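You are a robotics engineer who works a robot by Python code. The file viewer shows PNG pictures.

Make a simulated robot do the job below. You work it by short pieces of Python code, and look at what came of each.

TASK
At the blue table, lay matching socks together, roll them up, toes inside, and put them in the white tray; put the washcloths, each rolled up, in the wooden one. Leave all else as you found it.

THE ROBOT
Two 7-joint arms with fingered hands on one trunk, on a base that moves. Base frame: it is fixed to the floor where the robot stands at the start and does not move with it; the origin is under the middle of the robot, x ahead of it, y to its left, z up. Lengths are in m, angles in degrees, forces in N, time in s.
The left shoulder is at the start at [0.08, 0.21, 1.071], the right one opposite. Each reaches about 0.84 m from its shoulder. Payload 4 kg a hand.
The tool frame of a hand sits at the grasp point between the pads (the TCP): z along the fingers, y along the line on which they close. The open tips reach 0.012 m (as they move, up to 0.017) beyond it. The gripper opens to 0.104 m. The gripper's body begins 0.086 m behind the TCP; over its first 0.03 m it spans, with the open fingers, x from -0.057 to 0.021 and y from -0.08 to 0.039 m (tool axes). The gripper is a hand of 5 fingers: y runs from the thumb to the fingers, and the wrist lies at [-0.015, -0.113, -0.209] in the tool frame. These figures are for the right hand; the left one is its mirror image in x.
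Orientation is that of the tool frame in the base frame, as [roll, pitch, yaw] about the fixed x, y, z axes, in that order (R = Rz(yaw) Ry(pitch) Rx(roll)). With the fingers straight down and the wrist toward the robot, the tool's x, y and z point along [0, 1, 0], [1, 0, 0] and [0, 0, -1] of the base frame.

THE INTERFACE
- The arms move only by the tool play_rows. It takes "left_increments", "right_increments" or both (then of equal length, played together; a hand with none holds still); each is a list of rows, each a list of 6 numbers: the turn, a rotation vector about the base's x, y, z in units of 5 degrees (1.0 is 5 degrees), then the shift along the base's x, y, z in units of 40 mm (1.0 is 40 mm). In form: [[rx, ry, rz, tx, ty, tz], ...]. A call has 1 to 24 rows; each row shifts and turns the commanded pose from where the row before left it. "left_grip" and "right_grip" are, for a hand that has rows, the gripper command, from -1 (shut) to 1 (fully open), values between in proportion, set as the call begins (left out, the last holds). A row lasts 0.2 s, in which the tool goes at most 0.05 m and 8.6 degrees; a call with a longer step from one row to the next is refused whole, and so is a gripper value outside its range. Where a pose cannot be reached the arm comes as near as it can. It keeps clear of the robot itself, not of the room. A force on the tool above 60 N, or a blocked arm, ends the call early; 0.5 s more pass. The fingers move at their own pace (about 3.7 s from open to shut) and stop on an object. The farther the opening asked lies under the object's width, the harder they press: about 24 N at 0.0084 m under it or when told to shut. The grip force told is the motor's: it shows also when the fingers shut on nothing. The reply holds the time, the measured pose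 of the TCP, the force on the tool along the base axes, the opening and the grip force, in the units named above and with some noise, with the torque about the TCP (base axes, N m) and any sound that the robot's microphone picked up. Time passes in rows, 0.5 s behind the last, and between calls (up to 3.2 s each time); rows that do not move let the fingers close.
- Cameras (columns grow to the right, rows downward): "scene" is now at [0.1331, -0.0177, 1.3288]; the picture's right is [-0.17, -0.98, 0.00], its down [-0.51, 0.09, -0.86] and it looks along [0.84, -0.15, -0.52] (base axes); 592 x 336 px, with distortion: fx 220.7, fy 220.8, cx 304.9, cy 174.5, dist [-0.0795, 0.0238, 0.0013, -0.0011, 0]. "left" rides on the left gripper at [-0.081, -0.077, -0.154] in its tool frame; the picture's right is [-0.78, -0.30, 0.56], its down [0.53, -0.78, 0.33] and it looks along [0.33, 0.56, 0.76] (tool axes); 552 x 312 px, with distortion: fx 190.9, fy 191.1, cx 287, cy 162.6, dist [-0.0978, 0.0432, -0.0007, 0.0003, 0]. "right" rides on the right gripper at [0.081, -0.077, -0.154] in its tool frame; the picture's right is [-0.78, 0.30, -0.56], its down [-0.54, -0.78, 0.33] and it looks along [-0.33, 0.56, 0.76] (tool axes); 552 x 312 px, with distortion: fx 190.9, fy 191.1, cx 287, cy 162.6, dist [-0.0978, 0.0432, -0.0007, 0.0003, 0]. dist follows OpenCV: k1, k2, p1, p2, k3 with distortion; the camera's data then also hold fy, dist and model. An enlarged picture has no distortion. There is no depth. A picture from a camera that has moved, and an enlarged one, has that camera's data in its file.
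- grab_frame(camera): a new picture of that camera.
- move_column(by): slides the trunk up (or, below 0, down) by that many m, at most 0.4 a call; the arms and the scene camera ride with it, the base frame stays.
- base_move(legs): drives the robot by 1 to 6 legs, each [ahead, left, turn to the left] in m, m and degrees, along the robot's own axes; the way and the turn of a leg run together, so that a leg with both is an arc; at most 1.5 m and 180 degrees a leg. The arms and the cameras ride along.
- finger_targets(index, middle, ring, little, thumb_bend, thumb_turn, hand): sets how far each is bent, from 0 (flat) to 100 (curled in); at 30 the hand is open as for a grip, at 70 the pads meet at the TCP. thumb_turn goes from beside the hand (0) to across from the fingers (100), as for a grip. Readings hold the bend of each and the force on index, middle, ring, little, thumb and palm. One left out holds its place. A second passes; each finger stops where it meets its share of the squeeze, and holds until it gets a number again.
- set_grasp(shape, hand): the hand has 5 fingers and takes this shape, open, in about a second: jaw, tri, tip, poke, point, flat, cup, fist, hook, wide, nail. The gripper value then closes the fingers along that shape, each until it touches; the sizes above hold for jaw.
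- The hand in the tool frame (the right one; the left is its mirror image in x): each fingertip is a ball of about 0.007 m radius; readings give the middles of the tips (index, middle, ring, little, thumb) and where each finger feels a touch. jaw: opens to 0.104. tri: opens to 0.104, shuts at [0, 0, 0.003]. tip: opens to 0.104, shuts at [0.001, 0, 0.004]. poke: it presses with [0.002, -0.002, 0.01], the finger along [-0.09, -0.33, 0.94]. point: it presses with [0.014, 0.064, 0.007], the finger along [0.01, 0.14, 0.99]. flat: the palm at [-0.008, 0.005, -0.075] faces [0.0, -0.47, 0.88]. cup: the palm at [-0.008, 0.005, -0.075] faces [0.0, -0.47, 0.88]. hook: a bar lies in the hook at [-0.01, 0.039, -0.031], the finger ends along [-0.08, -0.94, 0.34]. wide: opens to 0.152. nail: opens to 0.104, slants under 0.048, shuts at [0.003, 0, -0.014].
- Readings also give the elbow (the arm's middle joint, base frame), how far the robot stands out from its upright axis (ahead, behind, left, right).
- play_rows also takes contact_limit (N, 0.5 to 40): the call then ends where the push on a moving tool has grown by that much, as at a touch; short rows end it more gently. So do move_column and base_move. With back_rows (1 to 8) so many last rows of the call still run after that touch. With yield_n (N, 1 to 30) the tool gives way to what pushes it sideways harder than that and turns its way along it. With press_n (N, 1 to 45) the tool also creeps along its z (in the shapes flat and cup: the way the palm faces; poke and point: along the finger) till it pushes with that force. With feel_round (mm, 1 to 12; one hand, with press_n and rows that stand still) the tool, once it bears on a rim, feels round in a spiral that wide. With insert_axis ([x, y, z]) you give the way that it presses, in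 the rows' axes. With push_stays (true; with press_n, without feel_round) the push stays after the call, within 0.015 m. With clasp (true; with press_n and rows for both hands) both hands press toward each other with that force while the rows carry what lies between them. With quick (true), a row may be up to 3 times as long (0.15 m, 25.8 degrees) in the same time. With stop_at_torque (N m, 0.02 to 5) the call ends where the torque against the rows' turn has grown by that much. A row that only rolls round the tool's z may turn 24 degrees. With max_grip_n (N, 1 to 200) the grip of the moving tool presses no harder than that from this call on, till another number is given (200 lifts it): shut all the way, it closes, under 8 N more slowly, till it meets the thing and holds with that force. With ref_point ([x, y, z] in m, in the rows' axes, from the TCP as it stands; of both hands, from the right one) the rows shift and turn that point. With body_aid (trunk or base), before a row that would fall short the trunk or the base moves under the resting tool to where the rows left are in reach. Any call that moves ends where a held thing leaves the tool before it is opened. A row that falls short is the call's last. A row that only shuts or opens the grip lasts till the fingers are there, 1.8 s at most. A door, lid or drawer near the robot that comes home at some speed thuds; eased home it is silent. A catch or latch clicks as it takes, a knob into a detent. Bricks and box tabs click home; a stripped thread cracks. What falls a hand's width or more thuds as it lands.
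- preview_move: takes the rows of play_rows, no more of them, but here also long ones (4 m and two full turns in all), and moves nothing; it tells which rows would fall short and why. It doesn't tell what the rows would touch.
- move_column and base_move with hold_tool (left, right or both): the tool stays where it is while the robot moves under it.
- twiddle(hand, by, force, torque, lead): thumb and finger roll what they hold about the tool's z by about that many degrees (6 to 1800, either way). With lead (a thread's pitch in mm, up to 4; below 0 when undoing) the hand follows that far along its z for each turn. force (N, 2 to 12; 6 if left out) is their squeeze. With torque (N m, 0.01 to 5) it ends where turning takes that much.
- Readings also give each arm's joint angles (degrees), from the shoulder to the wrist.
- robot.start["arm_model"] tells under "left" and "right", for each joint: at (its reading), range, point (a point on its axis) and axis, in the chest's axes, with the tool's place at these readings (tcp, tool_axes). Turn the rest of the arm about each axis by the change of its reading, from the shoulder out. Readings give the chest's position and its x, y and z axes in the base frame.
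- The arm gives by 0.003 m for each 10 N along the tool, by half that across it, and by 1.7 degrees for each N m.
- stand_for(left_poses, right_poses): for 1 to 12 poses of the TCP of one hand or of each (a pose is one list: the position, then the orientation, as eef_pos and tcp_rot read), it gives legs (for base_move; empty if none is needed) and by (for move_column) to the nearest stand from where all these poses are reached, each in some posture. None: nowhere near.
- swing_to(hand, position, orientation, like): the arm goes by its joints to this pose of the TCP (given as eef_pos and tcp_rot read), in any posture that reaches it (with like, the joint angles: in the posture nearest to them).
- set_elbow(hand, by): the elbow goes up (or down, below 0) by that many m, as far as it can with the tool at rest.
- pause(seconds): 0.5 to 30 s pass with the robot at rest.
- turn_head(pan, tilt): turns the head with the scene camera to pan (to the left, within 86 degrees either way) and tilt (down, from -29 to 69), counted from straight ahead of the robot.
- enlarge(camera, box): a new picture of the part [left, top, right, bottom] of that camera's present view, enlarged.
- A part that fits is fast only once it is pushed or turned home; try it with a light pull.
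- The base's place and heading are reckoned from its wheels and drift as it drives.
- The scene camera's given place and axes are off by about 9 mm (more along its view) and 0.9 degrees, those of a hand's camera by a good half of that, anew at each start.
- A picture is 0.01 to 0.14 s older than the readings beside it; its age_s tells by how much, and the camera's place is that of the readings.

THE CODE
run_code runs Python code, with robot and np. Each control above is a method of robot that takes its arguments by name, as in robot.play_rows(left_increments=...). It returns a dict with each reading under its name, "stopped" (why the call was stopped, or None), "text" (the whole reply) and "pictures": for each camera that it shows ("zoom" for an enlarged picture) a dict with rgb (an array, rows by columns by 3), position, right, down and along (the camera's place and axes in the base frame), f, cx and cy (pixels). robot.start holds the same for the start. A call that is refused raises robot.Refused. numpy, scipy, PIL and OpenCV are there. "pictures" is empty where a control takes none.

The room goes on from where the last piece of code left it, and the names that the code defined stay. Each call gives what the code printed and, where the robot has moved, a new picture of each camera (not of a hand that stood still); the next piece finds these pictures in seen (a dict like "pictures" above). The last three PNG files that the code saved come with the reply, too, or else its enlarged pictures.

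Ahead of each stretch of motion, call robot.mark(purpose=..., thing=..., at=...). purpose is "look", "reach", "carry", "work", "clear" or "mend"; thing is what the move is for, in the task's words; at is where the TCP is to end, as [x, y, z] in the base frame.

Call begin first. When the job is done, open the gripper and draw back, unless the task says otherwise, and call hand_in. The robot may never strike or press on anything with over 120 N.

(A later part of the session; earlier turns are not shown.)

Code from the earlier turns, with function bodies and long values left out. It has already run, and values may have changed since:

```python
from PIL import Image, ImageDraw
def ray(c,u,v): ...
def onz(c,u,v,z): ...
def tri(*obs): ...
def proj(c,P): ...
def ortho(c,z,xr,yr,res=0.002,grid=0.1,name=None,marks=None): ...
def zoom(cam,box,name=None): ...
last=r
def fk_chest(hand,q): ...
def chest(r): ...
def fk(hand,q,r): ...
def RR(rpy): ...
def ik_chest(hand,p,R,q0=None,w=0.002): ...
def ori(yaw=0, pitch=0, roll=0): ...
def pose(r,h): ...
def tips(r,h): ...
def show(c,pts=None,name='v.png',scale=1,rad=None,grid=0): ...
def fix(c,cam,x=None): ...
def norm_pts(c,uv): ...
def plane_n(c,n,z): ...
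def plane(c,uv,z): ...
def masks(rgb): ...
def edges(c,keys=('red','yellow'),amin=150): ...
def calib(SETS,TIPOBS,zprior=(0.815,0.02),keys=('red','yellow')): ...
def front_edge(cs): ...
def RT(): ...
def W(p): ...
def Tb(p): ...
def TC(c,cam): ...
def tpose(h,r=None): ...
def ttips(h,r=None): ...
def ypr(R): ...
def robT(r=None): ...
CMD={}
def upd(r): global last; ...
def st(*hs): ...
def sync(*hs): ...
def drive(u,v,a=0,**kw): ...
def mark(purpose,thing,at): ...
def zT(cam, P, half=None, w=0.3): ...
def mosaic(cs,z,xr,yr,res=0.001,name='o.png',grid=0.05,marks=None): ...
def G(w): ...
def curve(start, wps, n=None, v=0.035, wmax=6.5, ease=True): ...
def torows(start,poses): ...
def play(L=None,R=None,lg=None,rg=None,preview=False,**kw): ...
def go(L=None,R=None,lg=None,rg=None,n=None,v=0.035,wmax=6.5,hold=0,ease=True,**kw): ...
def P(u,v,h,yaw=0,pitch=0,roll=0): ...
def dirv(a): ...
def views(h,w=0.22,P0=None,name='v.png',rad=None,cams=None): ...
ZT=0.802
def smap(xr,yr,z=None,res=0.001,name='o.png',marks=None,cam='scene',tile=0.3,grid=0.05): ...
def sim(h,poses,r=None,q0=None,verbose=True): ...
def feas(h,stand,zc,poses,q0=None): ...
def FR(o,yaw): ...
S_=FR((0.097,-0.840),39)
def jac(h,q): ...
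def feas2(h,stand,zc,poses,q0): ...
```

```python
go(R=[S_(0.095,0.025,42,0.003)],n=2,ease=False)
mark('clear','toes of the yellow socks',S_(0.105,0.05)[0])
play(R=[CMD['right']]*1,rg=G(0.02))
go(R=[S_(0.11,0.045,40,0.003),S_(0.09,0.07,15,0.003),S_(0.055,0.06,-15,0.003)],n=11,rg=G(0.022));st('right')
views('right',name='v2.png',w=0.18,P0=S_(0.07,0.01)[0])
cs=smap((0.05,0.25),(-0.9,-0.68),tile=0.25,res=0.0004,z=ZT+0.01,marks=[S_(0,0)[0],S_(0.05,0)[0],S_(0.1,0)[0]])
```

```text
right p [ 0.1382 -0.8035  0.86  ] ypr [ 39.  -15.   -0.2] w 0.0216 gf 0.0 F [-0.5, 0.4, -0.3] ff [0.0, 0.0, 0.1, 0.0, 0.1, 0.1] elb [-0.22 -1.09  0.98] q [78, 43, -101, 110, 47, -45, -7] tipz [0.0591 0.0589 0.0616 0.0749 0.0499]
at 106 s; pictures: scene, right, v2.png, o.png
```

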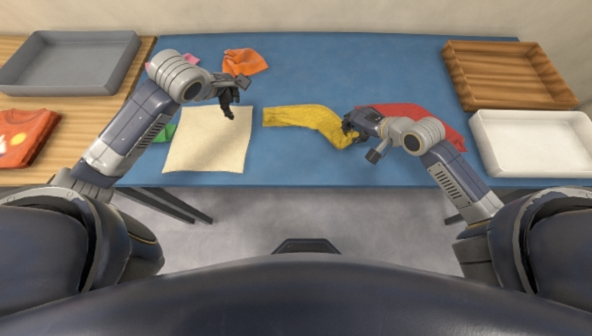

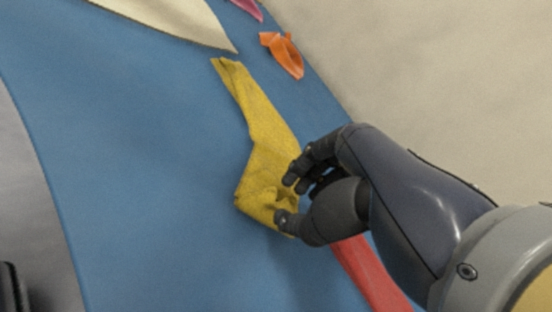

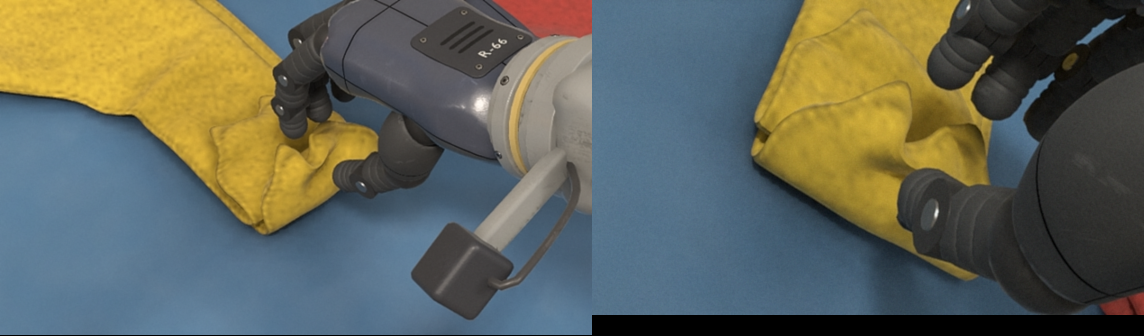

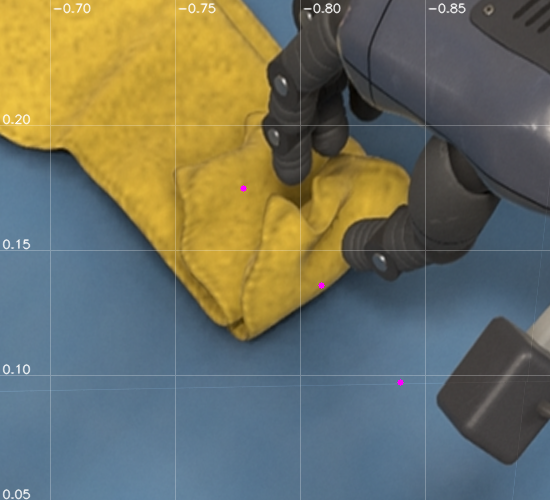

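```python
def scoop_poses(S_,s0,w,pitch,lat,hth=0.0072,adv=0.006,n=7):
    # thumb centre starts 0.011 behind the rear edge s0 and slides along the table while the hand shuts
    a=np.radians(-pitch);out=[]
    for f in np.r_[0,np.clip(np.arange(1,n+1)/max(1,(w/0.028/0.2+0.5)),0,1)]:
        y=(w*(1-f)+0.015)/2
        h=hth+y*np.sin(a)+0.0035*np.cos(a)
        out.append(S_(s0-0.011+(w+0.015)/2*np.cos(a)-0.003*np.sin(a)+adv*f,h,pitch,lat))
    return out
ps=scoop_poses(S_,0.05,0.03,-20,0.002)
mark('reach','rolled end of the yellow socks',ps[0][0])
go(R=[(ps[0][0]+[0,0,0.015]-0.004*dirv(39),ps[0][1]),ps[0]],rg=G(0.03),n=4);st('right')
views('right',name='v1.png',w=0.16)
mark('work','yellow socks',S_(0.135,0.03)[0])
play(R=ps[1:],rg=-1,max_grip_n=10);st('right');print(last['right_fingertips'])
views('right',name='v2.png',w=0.16);
```

```text
right p [ 0.1418 -0.8019  0.8202] ypr [ 38.9 -19.8   0. ] w 0.0286 gf 0.0 F [-1.3, -1.7, 5.4] ff [0.0, 0.1, 0.1, 0.1, 5.5, 0.0] elb [-0.24 -1.09  0.97] q [84, 40, -110, 103, 51, -32, -16] tipz [0.0222 0.0222 0.0257 0.0368 0.0076]
right p [ 0.1464 -0.7978  0.8171] ypr [ 38.9 -20.   -0.1] w 0.0 gf 9.8 F [-0.4, -1.9, 7.9] ff [0.0, 0.0, 0.0, 0.0, 5.3, 0.1] elb [-0.24 -1.08  0.97] q [83, 39, -109, 102, 50, -32, -16] tipz [0.0118 0.0123 0.0148 0.0267 0.0077]
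[[0.0078, 0.0053, 0.0054], [-0.0111, 0.0037, 0.0044], [-0.0278, 0.0009, 0.0007], [-0.0427, 0.0024, -0.0114], [-0.0004, -0.0111, 0.0038]]
at 109 s; pictures: scene, right, v1.png, v2.png
```

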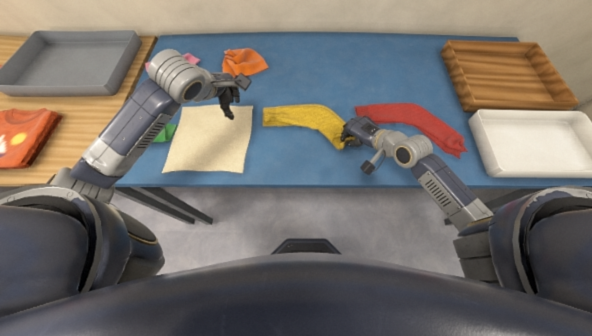

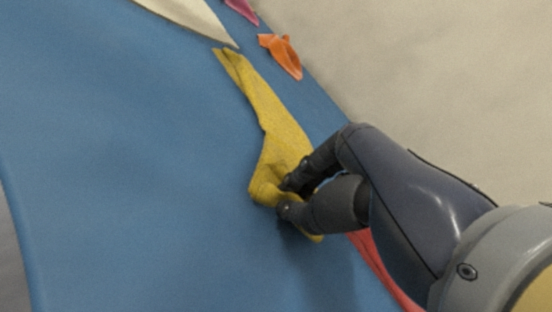

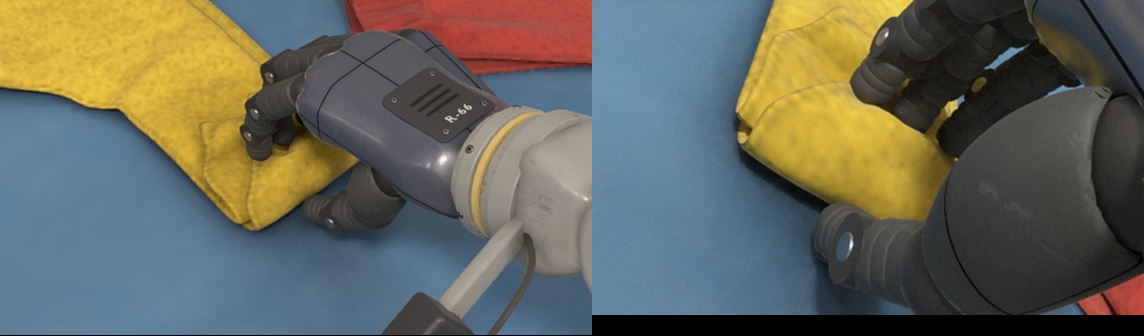

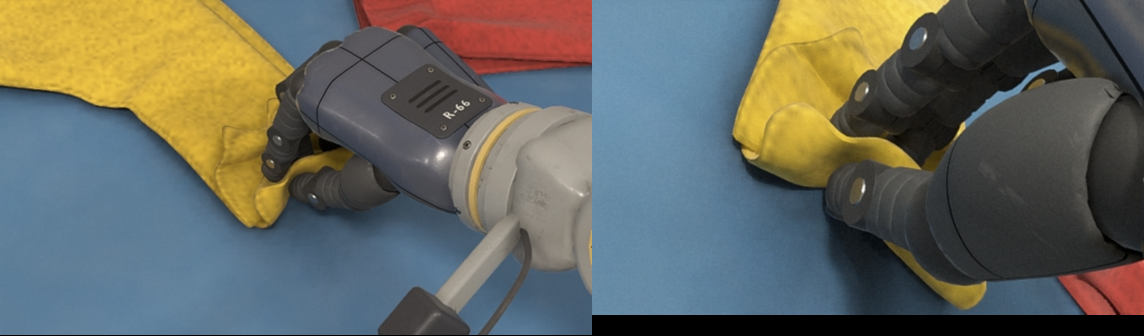

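```python
go(R=[S_(0.073,0.032,-8,0.002),S_(0.098,0.046,18,0.002),S_(0.128,0.03,45,0.002)],n=11);st('right')
views('right',name='v2.png',w=0.18,P0=S_(0.11,0.02)[0]);
```

```text
right p [ 0.195  -0.7569  0.8302] ypr [39.3 45.3  0.4] w 0.0 gf 9.7 F [-1.2, -0.2, 1.4] ff [0.0, 0.0, 0.0, 0.0, 0.0, 0.1] elb [ 0.03 -0.92  1.09] q [4, 69, -77, 42, 66, -91, -1] tipz [0.021  0.0224 0.0269 0.0343 0.0321]
at 113 s; pictures: scene, right, v2.png
```

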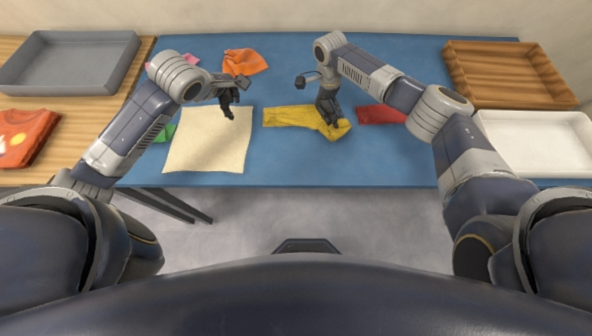

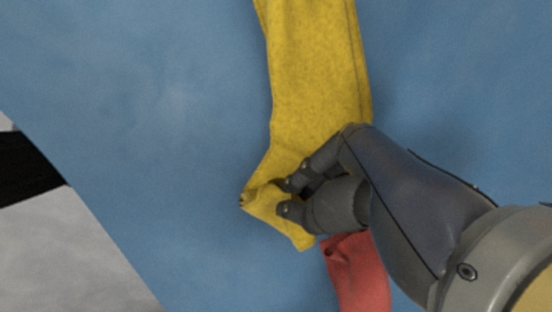

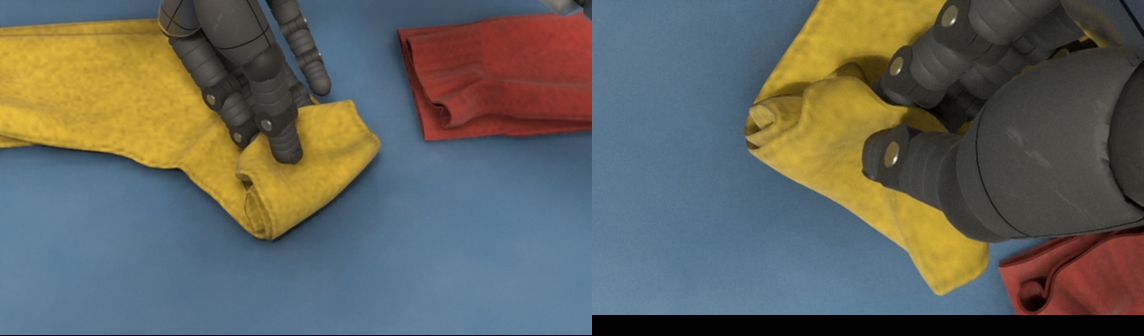

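```python
mark('clear','yellow socks',S_(0.15,0.05)[0])
play(R=[CMD['right']]*1,rg=G(0.018))
mark('reach','rolled end of the yellow socks',S_(0.09,0.06)[0])
go(R=[S_(0.15,0.04,43,0.002),S_(0.14,0.07,20,0.002),S_(0.085,0.062,-18,0.002)],n=12,rg=G(0.02));st('right')
views('right',name='v2.png',w=0.18,P0=S_(0.11,0.01)[0])
cs=smap((0.10,0.33),(-0.86,-0.6),tile=0.25,res=0.0004,z=ZT+0.01,marks=[S_(0.05,0)[0],S_(0.1,0)[0],S_(0.15,0)[0]])
```

```text
right p [ 0.1626 -0.785   0.8622] ypr [ 38.7 -17.7   0. ] w 0.0218 gf 0.0 F [-0.5, 0.8, 1.9] ff [0.0, 0.0, 0.0, 0.0, 0.0, 0.1] elb [-0.2  -1.07  0.97] q [72, 39, -96, 106, 46, -44, -8] tipz [0.0613 0.0616 0.0654 0.0771 0.0517]
at 117 s; pictures: scene, right, v2.png, o.png
```

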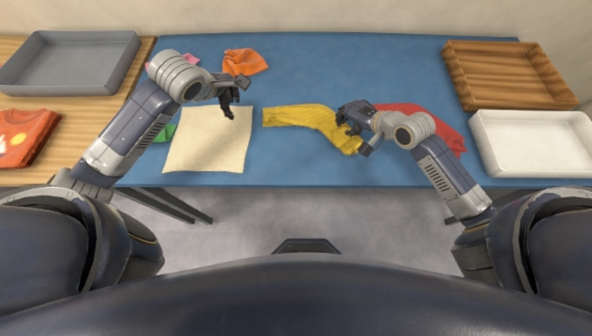

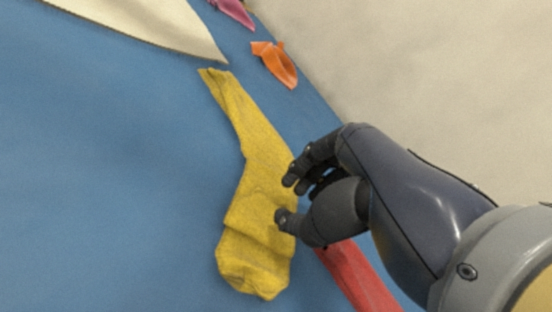

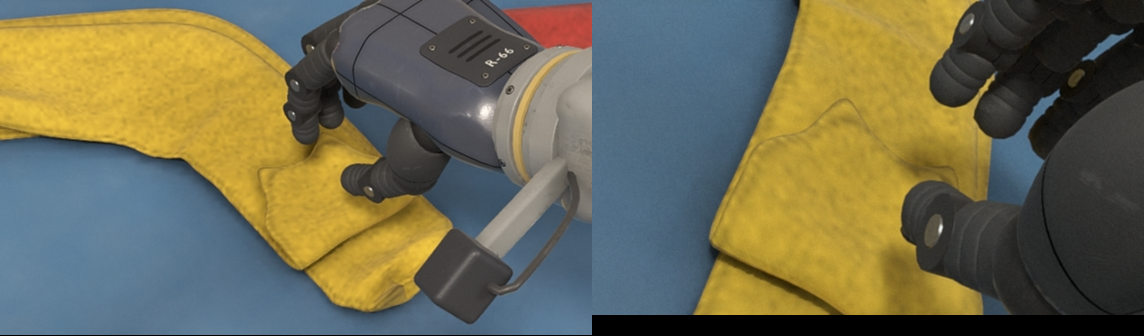

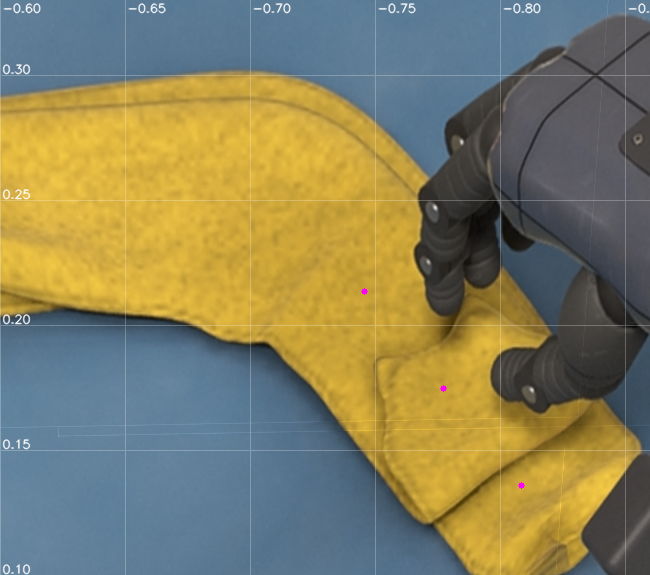

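```python
def lmap(S_,sr,lr=(-0.08,0.08),h=0.008,cams=('scene','right'),res=0.0004,name='o.png',w=None):
    # maps in the frame of the rolling direction: s up, lateral to the left
    o,Rm=S_(0,0);d=S_(1,0)[0]-o;l=np.cross([0,0,1],d);M=np.stack([d,l,[0,0,1]],1);o=o*[1,1,0];ims=[]
    for cam in cams:
        c=zT(cam,S_(np.mean(sr),h,0,np.mean(lr))[0],w=w or 1.7*max(sr[1]-sr[0],lr[1]-lr[0]));c=dict(c);c['position']=(c['position']-o)@M
        for k in ('right','down','along'): c[k]=c[k]@M
        ims.append(mosaic([c],ZT+h,sr,lr,res,None,0.02))
    Image.fromarray(np.hstack(ims)).save(name)
lmap(S_,(-0.04,0.16),h=0.005)
views('right',name='v2.png',w=0.18,P0=S_(0.03,0.01)[0]);
```

```text
at 117 s; pictures: o.png, v2.png
```

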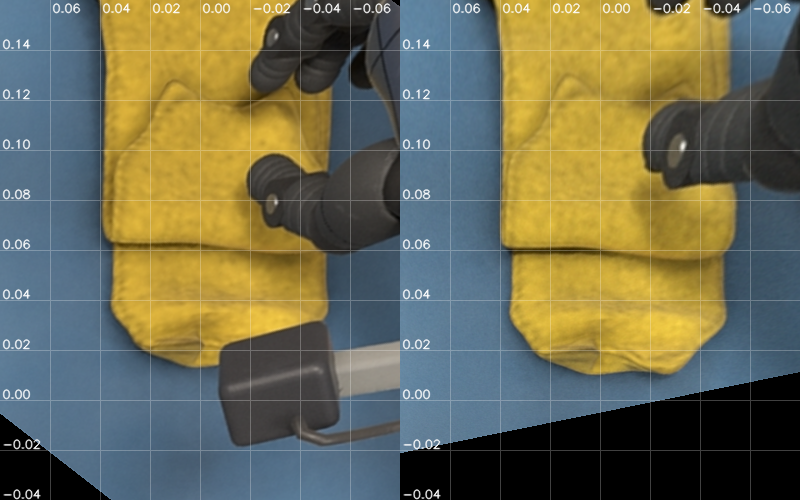

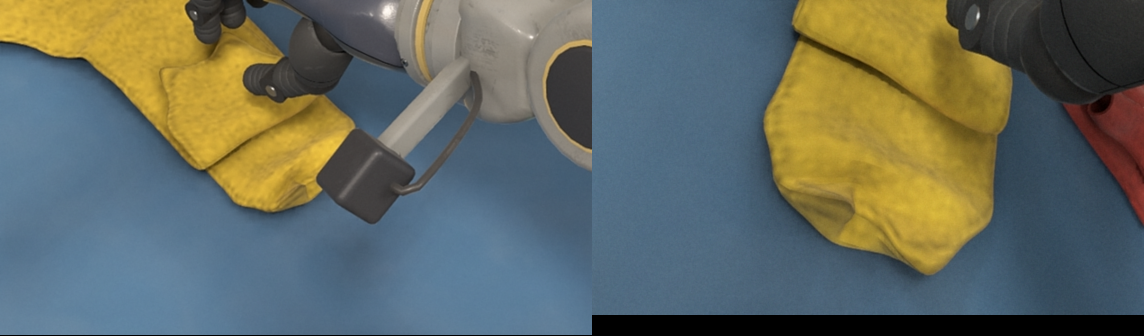

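```python
ps=scoop_poses(S_,0.012,0.028,-10,0.0,hth=0.0078,adv=0.012)
mark('mend','toe of the lower yellow sock',ps[0][0])
go(R=[S_(0.03,0.045,-12,0.0),(ps[0][0]+[0,0,0.012]-0.003*dirv(39),ps[0][1]),ps[0]],rg=G(0.028),n=7);st('right')
play(R=ps[1:],rg=-1,max_grip_n=10);st('right');print(last['right_fingertips'])
views('right',name='v1.png',w=0.16)
go(R=[S_(0.04,0.03,0),S_(0.065,0.04,22),S_(0.097,0.024,42)],n=10);st('right')
views('right',name='v2.png',w=0.18,P0=S_(0.08,0.02)[0]);
```

```text
right p [ 0.1135 -0.8264  0.816 ] ypr [38.9 -9.9 -0.2] w 0.0295 gf 0.1 F [0.7, -1.3, 4.6] ff [0.1, 0.0, 0.0, 0.0, 3.7, 0.0] elb [-0.25 -1.09  0.98] q [86, 41, -108, 108, 48, -46, -13] tipz [0.0136 0.014  0.0187 0.0302 0.0079]
right p [ 0.1228 -0.8192  0.8154] ypr [39.  -9.9 -0.2] w 0.0 gf 5.8 F [-2.7, -2.3, 7.7] ff [0.0, 0.0, 0.1, 0.0, 7.0, 0.0] elb [-0.24 -1.09  0.97] q [82, 40, -105, 106, 47, -46, -12] tipz [0.0081 0.0087 0.0139 0.0261 0.0071]
[[0.0073, 0.0037, 0.006], [-0.0109, 0.0004, 0.0049], [-0.0266, -0.0001, -0.0004], [-0.0431, 0.0014, -0.0125], [-0.0002, -0.011, 0.0045]]
right p [ 0.1721 -0.7785  0.8247] ypr [39.  42.3 -0. ] w 0.0 gf 10.2 F [0.0, 0.3, 2.1] ff [0.0, 0.0, 0.0, 0.0, 0.1, 0.1] elb [ 0.01 -0.97  1.07] q [14, 66, -79, 57, 64, -91, 3] tipz [0.0172 0.0186 0.0231 0.031  0.0255]
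at 123 s; pictures: scene, right, v1.png, v2.png
```

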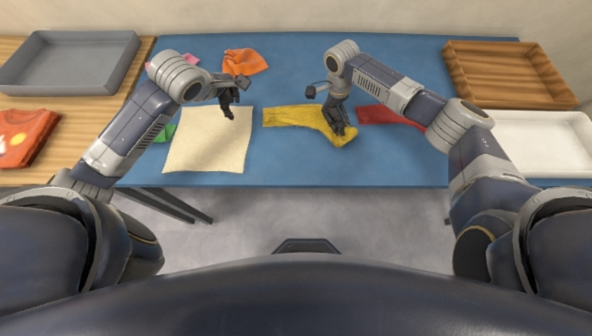

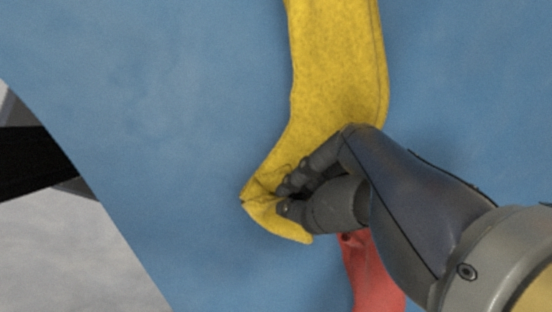

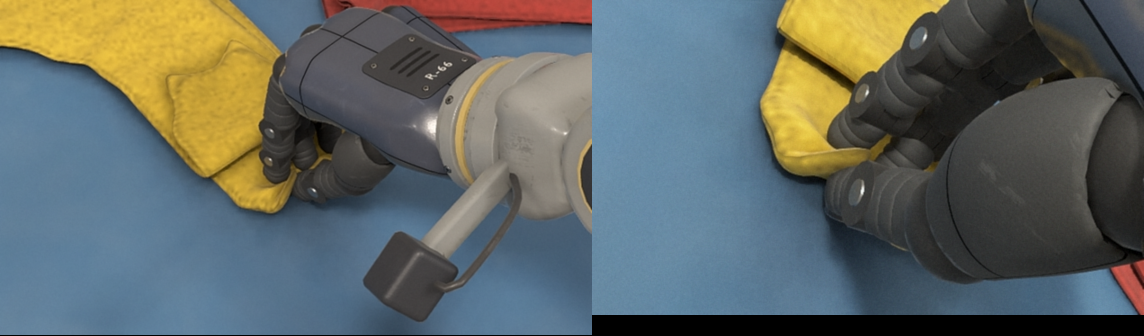

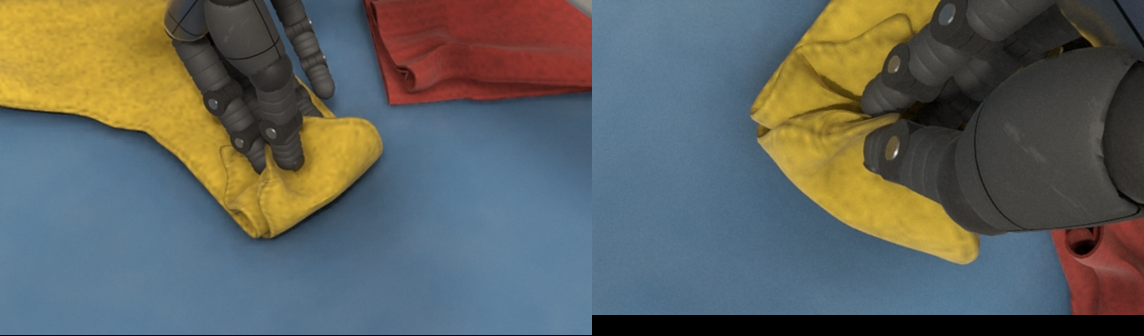

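```python
mark('clear','toes of the yellow socks',S_(0.135,0.035)[0])
play(R=[S_(0.098,0.026,42),S_(0.102,0.028,42),S_(0.112,0.029,42),S_(0.125,0.030,41),S_(0.135,0.033,38)],rg=G(0.016));st('right')
views('right',name='v2.png',w=0.18,P0=S_(0.09,0.02)[0]);
```

```text
right p [ 0.2023 -0.7544  0.8337] ypr [39.1 38.4  0.1] w 0.0174 gf 0.1 F [0.5, 0.1, 1.3] ff [0.0, 0.0, 0.0, 0.1, 0.0, 0.0] elb [ 0.02 -0.95  1.08] q [10, 68, -76, 51, 64, -87, 1] tipz [0.0195 0.0193 0.0204 0.0294 0.0388]
at 125 s; pictures: scene, right, v2.png
```

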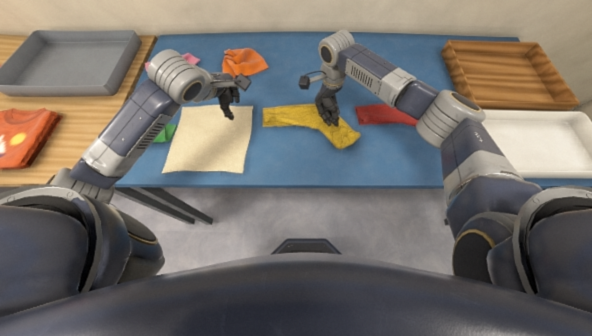

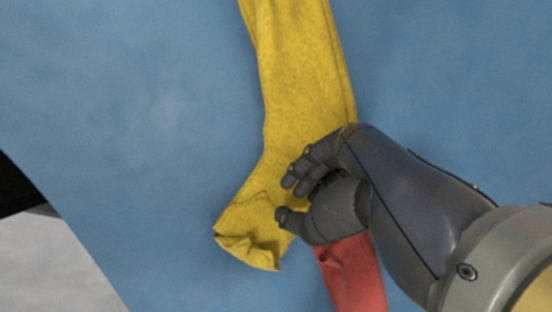

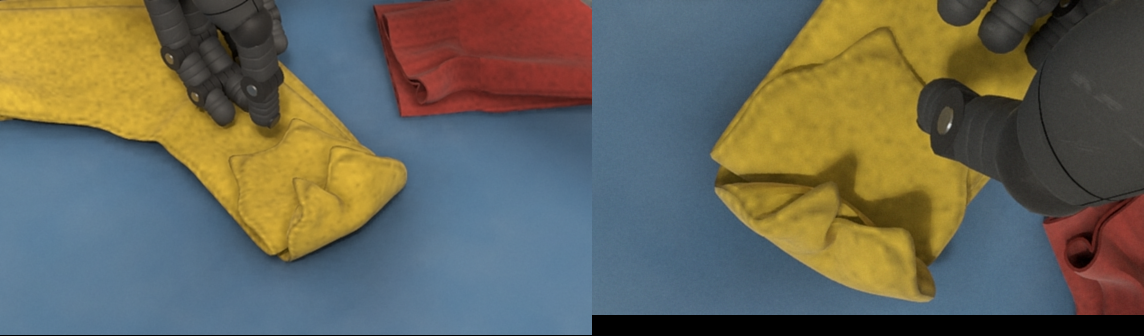

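```python
def loc(S_,p):
    o=S_(0,0)[0];d=S_(1,0)[0]-o;l=np.cross([0,0,1],d);p=np.array(p)-o;return np.array([p@d,p@l,p[2]]).round(4)
va=views('right',name='v2.png',w=0.18,P0=S_(0.09,0.02)[0])
for a,b in [((298,178),(244,184)),((330,147),(307,229)),((293,119),(296,28)),((287,260),(124,187))]:
    p,e=tri((va[0],*a),(va[1],*b));print(loc(S_,p),e)
```

```text
[0.0812 0.0087 0.032 ] [0.0002, 0.0002]
[ 0.0817 -0.0127  0.0407] [0.0005, 0.0005]
[0.1191 0.0013 0.0232] [0.02, 0.02]
[0.0535 0.0349 0.0118] [0.0017, 0.0017]
at 125 s; pictures: v2.png
```

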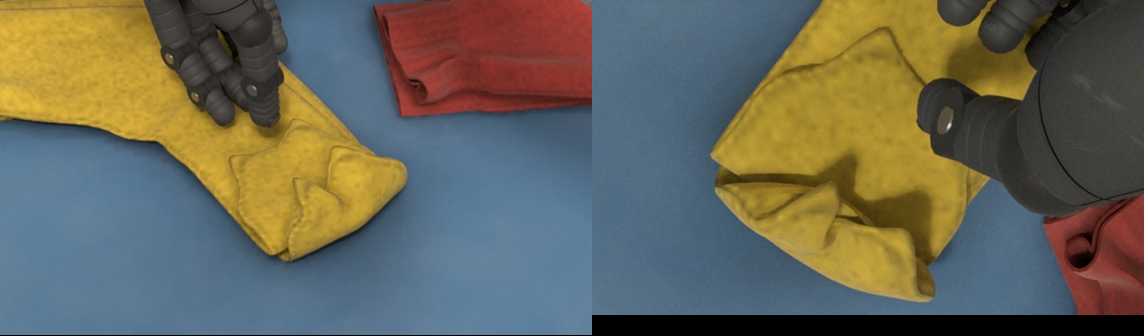

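```python
ps=scoop_poses(S_,0.048,0.032,-20,0.001,hth=0.0082,adv=0.006)
mark('reach','rolled end of the yellow socks',ps[0][0])
go(R=[S_(0.125,0.072,22),S_(0.07,0.08,-8),S_(0.034,0.062,-20),S_(0.05,0.034,-20),ps[0]],rg=G(0.032),n=17);st('right')
views('right',name='v1.png',w=0.16)
mark('work','yellow socks',S_(0.137,0.026)[0])
play(R=ps[1:],rg=-1,max_grip_n=10);st('right');print(last['right_fingertips'])
views('right',name='v2.png',w=0.16)
go(R=[S_(0.072,0.034,-8),S_(0.102,0.05,18),S_(0.138,0.026,45)],n=11);st('right')
views('right',name='v3.png',w=0.18,P0=S_(0.12,0.02)[0]);
```

```text
right p [ 0.1415 -0.8029  0.8204] ypr [ 39.  -19.7  -0.1] w 0.0325 gf 0.0 F [0.4, 0.8, 2.9] ff [0.0, 0.1, 0.1, 0.0, 1.7, 0.0] elb [-0.26 -1.06  0.95] q [88, 34, -107, 103, 52, -37, -23] tipz [0.0217 0.0229 0.0251 0.0378 0.0077]
right p [ 0.1468 -0.7983  0.8176] ypr [ 39.  -20.   -0.2] w 0.0 gf 9.3 F [0.8, 1.1, 8.8] ff [0.1, 0.1, 0.0, 0.0, 0.5, 0.0] elb [-0.25 -1.06  0.95] q [86, 34, -106, 102, 51, -37, -23] tipz [0.0128 0.0126 0.0154 0.0275 0.0085]
[[0.0071, 0.0056, 0.005], [-0.0106, 0.005, 0.005], [-0.0278, -0.0007, 0.0001], [-0.0435, 0.0018, -0.0118], [0.0002, -0.0113, 0.0034]]
right p [ 0.2049 -0.7529  0.8262] ypr [39.  45.6  0.1] w 0.0 gf 9.9 F [-0.6, -0.7, 1.6] ff [0.0, 0.0, 0.0, 0.1, 0.0, 0.1] elb [ 0.03 -0.91  1.08] q [1, 68, -72, 36, 62, -92, -4] tipz [0.0167 0.0183 0.0246 0.0311 0.028 ]
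at 133 s; pictures: scene, right, v1.png, v2.png, v3.png
```

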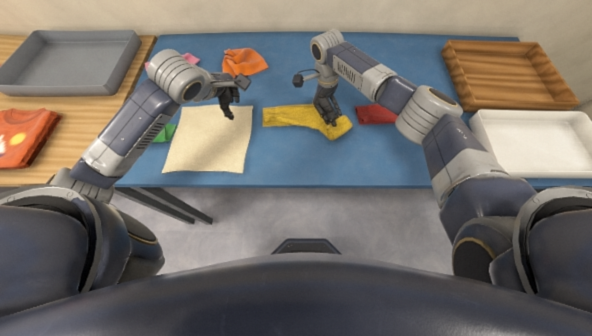

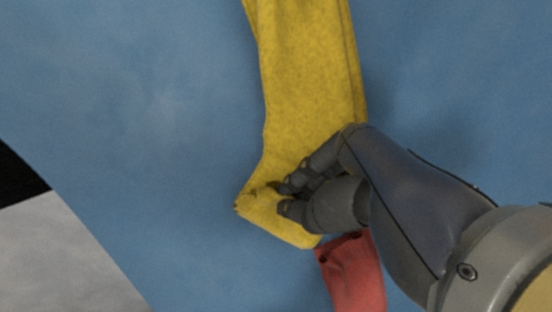

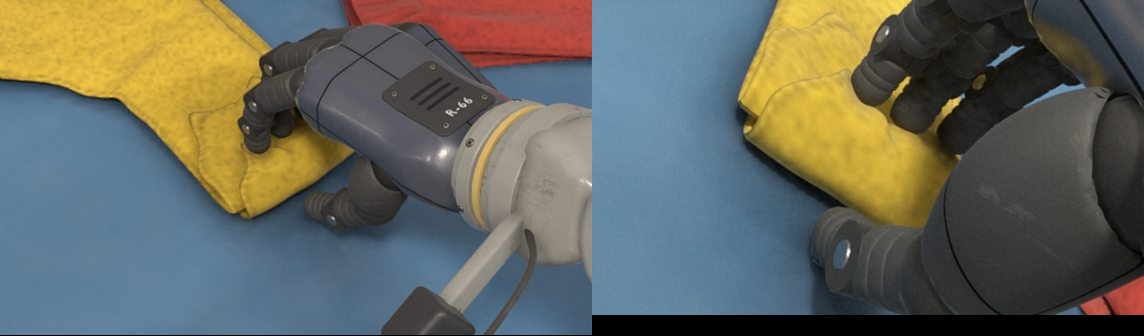

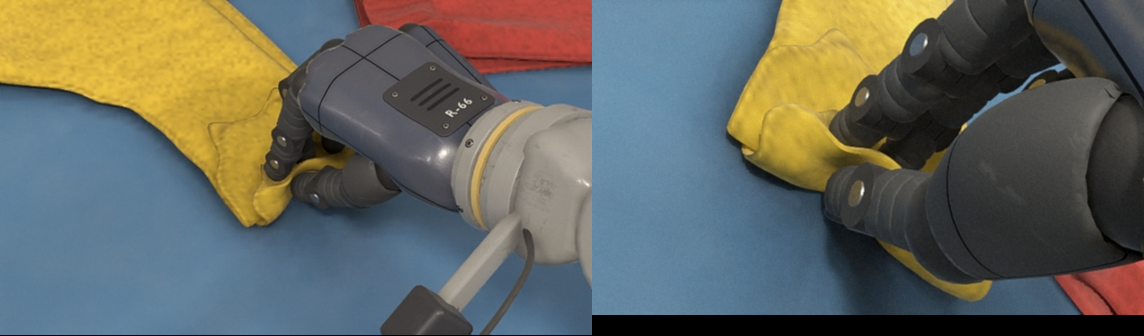

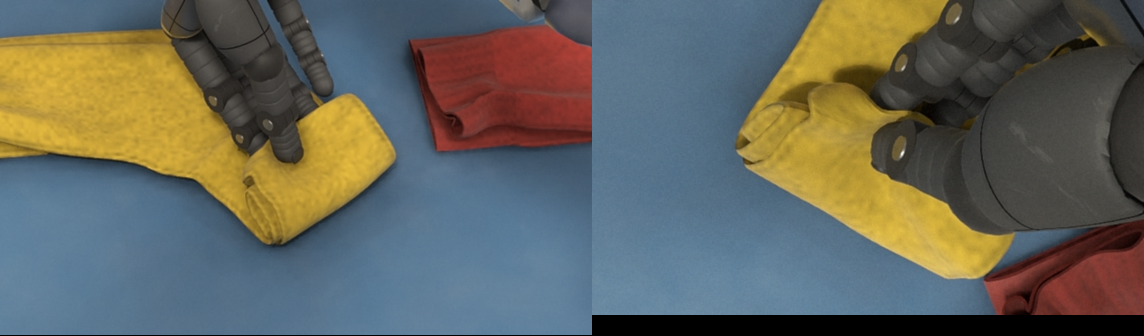

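```python
mark('clear','yellow socks',S_(0.18,0.033)[0])
play(R=[S_(0.139,0.027,45),S_(0.144,0.028,45),S_(0.155,0.028,45),S_(0.17,0.029,44),S_(0.18,0.031,42)],rg=G(0.014));st('right')
va=views('right',name='v2.png',w=0.2,P0=S_(0.12,0.02)[0])
lmap(S_,(0.02,0.22),h=0.012)
```

```text
right p [ 0.2386 -0.7259  0.8304] ypr [38.9 42.3  0. ] w 0.0155 gf 0.1 F [0.1, 0.1, 1.0] ff [0.0, 0.0, 0.1, 0.1, 0.0, 0.0] elb [ 0.04 -0.86  1.1 ] q [-8, 72, -69, 21, 63, -86, -10] tipz [0.0162 0.0145 0.019  0.0253 0.0361]
at 135 s; pictures: scene, right, v2.png, o.png
```

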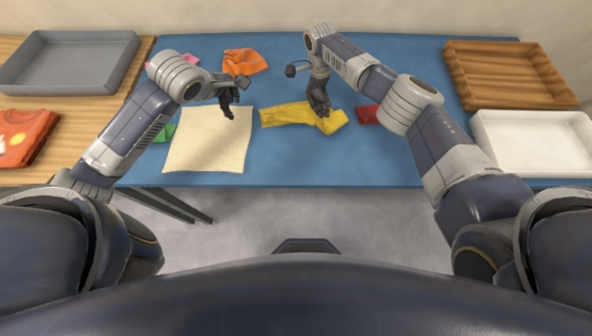

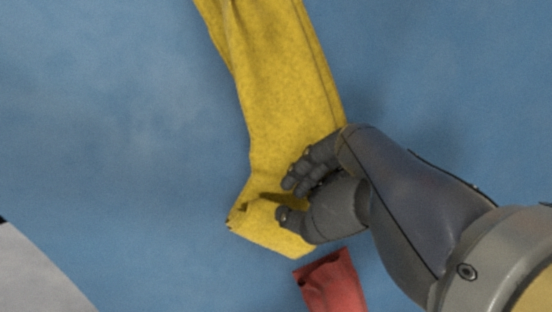

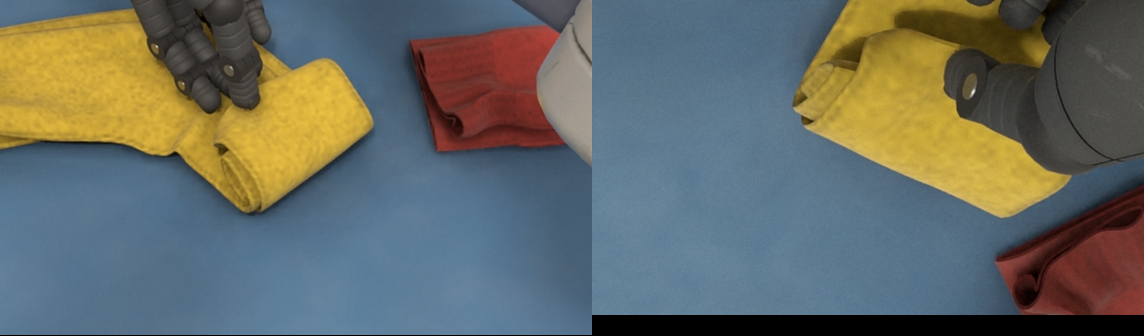

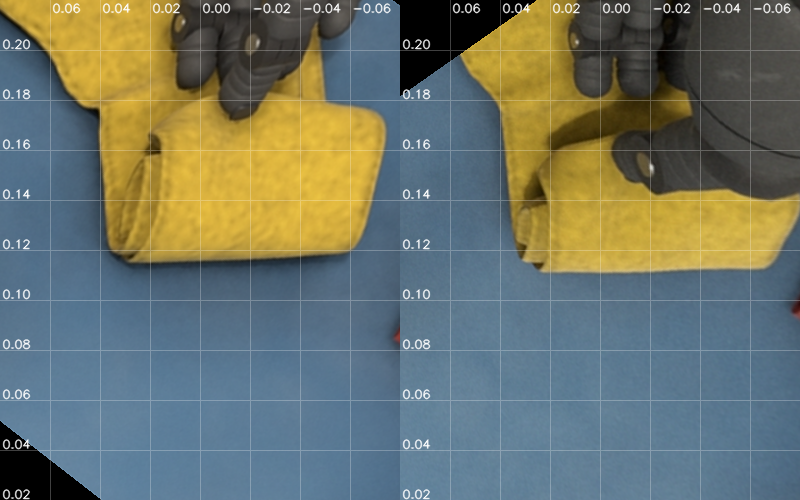

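```python
for a,b in [((216,143),(272,45)),((329,59),None),((253,213),(214,126))]:
    if b: p,e=tri((va[0],*a),(va[1],*b));print(loc(S_,p),e)
print(loc(S_,ttips('right')[4]))
go(R=[S_(0.18,0.046,32)],n=3);st('right');print(loc(S_,ttips('right')[4]))
va=views('right',name='v2.png',w=0.2,P0=S_(0.14,0.02)[0])
```

```text
[0.1562 0.0295 0.0307] [0.0006, 0.0006]
[0.1157 0.0292 0.0146] [0.0047, 0.0047]
[ 0.1687 -0.0002  0.0361]
right p [ 0.2374 -0.727   0.8459] ypr [39.1 32.2  0. ] w 0.0151 gf 0.1 F [0.2, -0.5, 1.7] ff [0.1, 0.0, 0.0, 0.0, 0.0, 0.1] elb [ 0.03 -0.93  1.09] q [5, 69, -71, 45, 62, -83, -1] tipz [0.0333 0.0328 0.0365 0.0446 0.0491]
[ 0.1659 -0.0002  0.0491]
at 136 s; pictures: scene, right, v2.png
```

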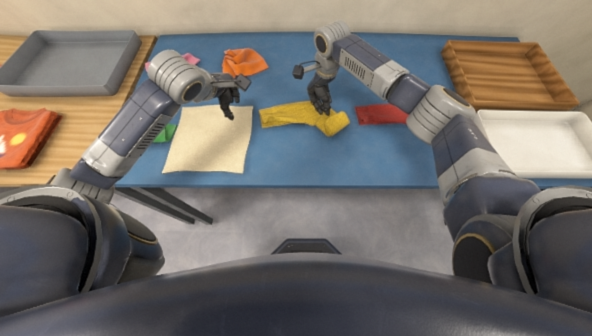

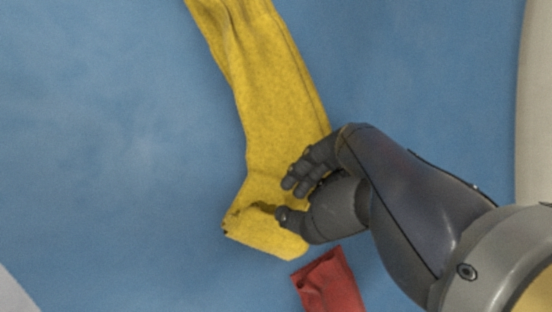

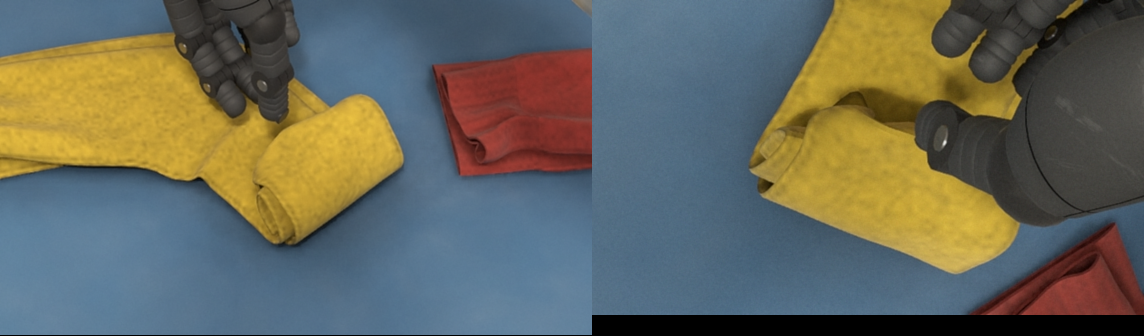

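```python
mark('reach','rolled end of the yellow socks',S_(0.10,0.07)[0])
go(R=[S_(0.175,0.08,18),S_(0.125,0.088,-6),S_(0.095,0.07,-20)],L=[P(0.10,-0.33,0.16,10)],rg=G(0.036),n=11)
drive(-0.24,-0.59,0.8,hold_tool='right');st()
va=views('right',name='v2.png',w=0.2,P0=S_(0.14,0.02)[0])
lmap(S_,(0.06,0.28),lr=(-0.08,0.12),h=0.008)
```

```text
robot in T [-0.2369 -0.5892  0.5   ] took 3.1
left p [ 0.1973 -0.2409  0.9617] ypr [ 9.6  0.  -0.2] w 0.0433 gf 0.0 F [0.4, -1.0, 1.7] ff [0.0, 0.0, 0.0, 0.1, 0.0, 0.0] elb [-0.16 -0.13  1.04] q [85, 58, -76, 118, 47, -83, 29] tipz [0.1557 0.1559 0.1593 0.1713 0.1567]
right p [ 0.1728 -0.7811  0.87  ] ypr [ 39.2 -19.4  -0.1] w 0.0363 gf 0.1 F [0.1, -0.1, 0.1] ff [0.0, 0.0, 0.0, 0.0, 0.1, 0.0] elb [-0.23 -1.02  1.01] q [107, 50, -114, 117, 70, -38, -32] tipz [0.0732 0.073  0.0764 0.0885 0.0566]
at 142 s; pictures: scene, right, left, v2.png, o.png
```

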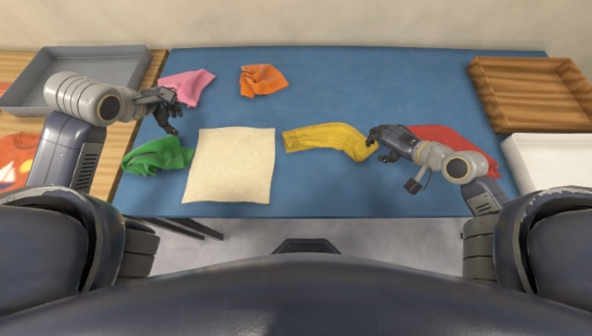

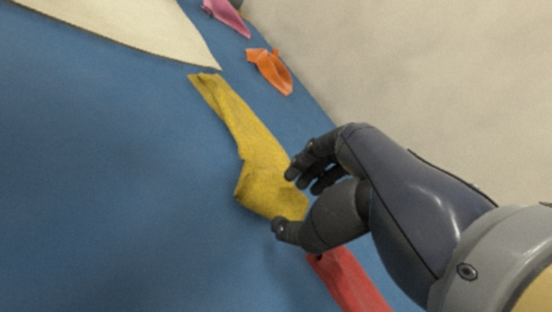

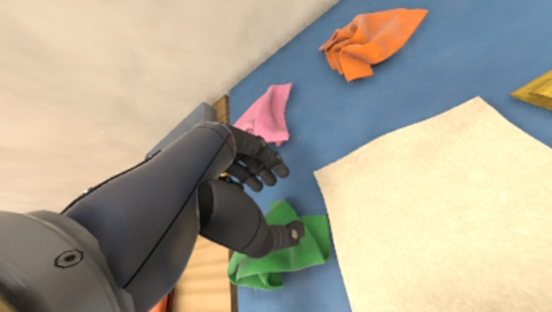

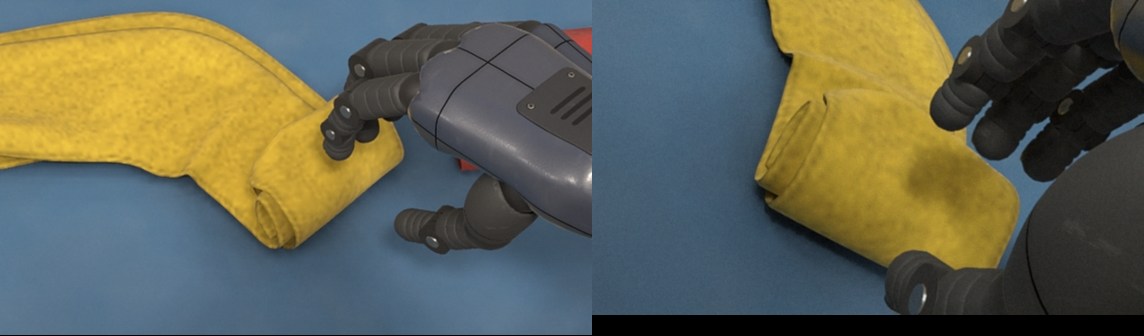

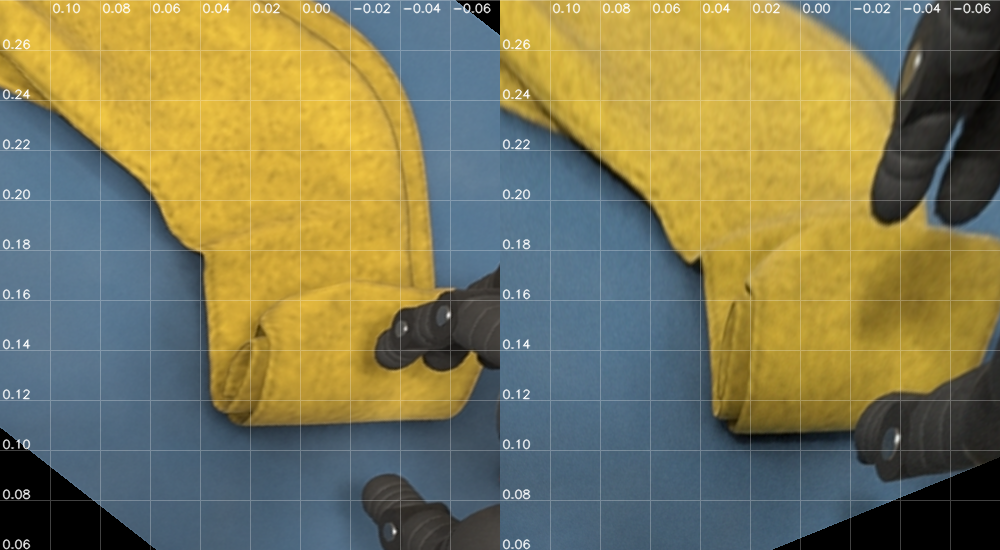

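```python
ps=scoop_poses(S_,0.111,0.036,-17,-0.002,hth=0.0082,adv=0.008,n=8)
go(R=[S_(0.112,0.04,-18,-0.002),ps[0]],rg=G(0.036),n=6);st('right')
views('right',name='v1.png',w=0.16)
mark('work','yellow socks',S_(0.2,0.03)[0])
play(R=ps[1:],rg=-1,max_grip_n=10);st('right');print(last['right_fingertips'])
views('right',name='v2.png',w=0.16)
go(R=[S_(0.14,0.036,-6,-0.002,2),S_(0.168,0.054,20,0.003,9),S_(0.203,0.028,45,0.013,16)],n=11);st('right')
views('right',name='v3.png',w=0.2,P0=S_(0.19,0.02)[0]);
```

```text
right p [ 0.1943 -0.7645  0.8215] ypr [ 38.9 -17.2  -0. ] w 0.0363 gf 0.1 F [-1.5, -0.5, 2.1] ff [0.0, 0.1, 0.0, 0.0, 0.1, 0.0] elb [-0.19 -1.03  1.01] q [96, 49, -118, 108, 63, -31, -25] tipz [0.0237 0.0235 0.0269 0.039  0.009 ]
right p [ 0.2009 -0.7579  0.8191] ypr [ 39.1 -17.5  -0.1] w 0.0 gf 10.0 F [1.5, 0.3, 7.0] ff [0.1, 0.1, 0.0, 0.0, 0.2, 0.0] elb [-0.19 -1.03  1.01] q [94, 48, -117, 107, 61, -31, -24] tipz [0.0144 0.0148 0.017  0.0294 0.0079]
[[0.0061, 0.0049, 0.0044], [-0.0112, 0.005, 0.004], [-0.0274, 0.001, 0.0005], [-0.043, 0.0017, -0.0123], [-0.0006, -0.0165, 0.0044]]
right p [ 0.2459 -0.7026  0.8301] ypr [54.8 45.2 -0.1] w 0.0 gf 10.1 F [-0.1, 0.0, 1.9] ff [0.0, 0.1, 0.0, 0.1, 0.0, 0.0] elb [ 0.11 -0.89  1.1 ] q [16, 70, -89, 63, 70, -90, -6] tipz [0.0218 0.0218 0.028  0.0356 0.0362]
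at 149 s; pictures: scene, right, v1.png, v2.png, v3.png
```

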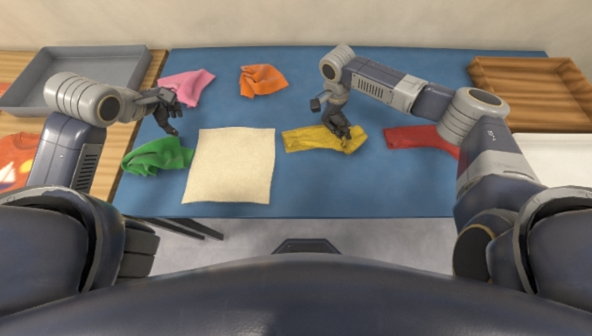

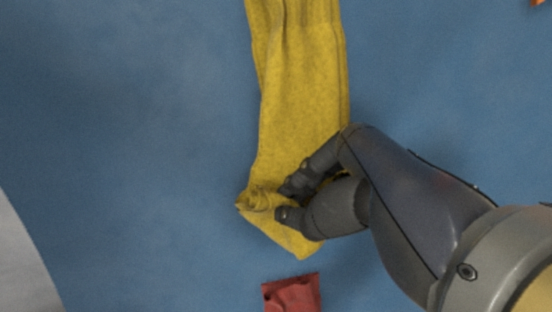

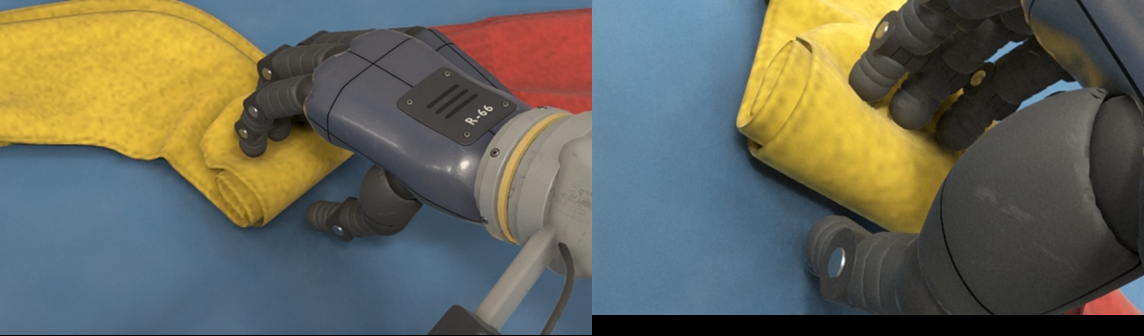

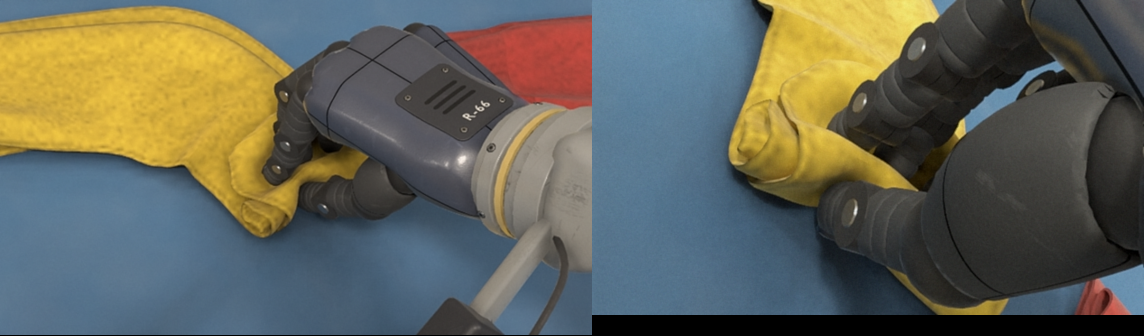

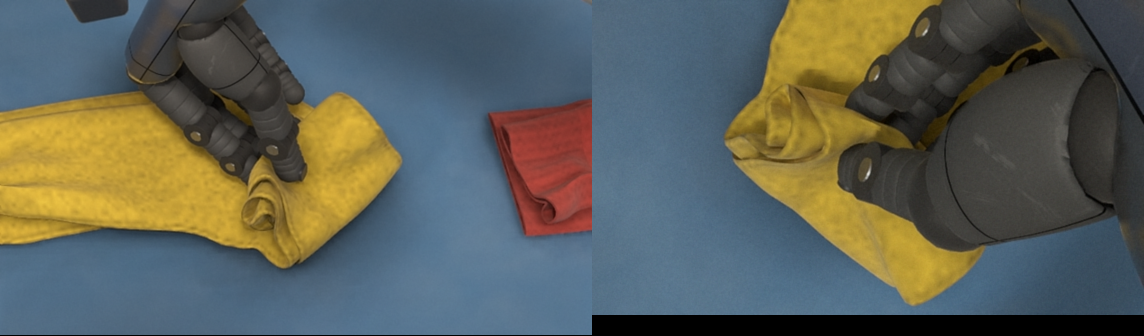

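```python
p0=CMD['right'][0];S2=FR(p0,55)
mark('clear','yellow socks',S2(0.035,0.05)[0])
play(R=[S2(0.0,0.030,45),S2(0.002,0.033,45),S2(0.012,0.034,45),S2(0.026,0.035,44),S2(0.036,0.04,40),S2(0.038,0.052,33)],rg=G(0.024));st('right')
va=views('right',name='v2.png',w=0.2,P0=S2(-0.01,0.02)[0])
lmap(S2,(-0.1,0.12),lr=(-0.1,0.1),h=0.012)
```

```text
right p [ 0.2688 -0.6703  0.8537] ypr [54.9 32.9  0. ] w 0.0255 gf 0.0 F [-0.9, -0.1, 0.2] ff [0.1, 0.0, 0.0, 0.0, 0.1, 0.0] elb [ 0.11 -0.91  1.1 ] q [19, 71, -86, 69, 71, -83, -5] tipz [0.0377 0.0378 0.0408 0.05   0.0602]
at 151 s; pictures: scene, right, v2.png, o.png
```

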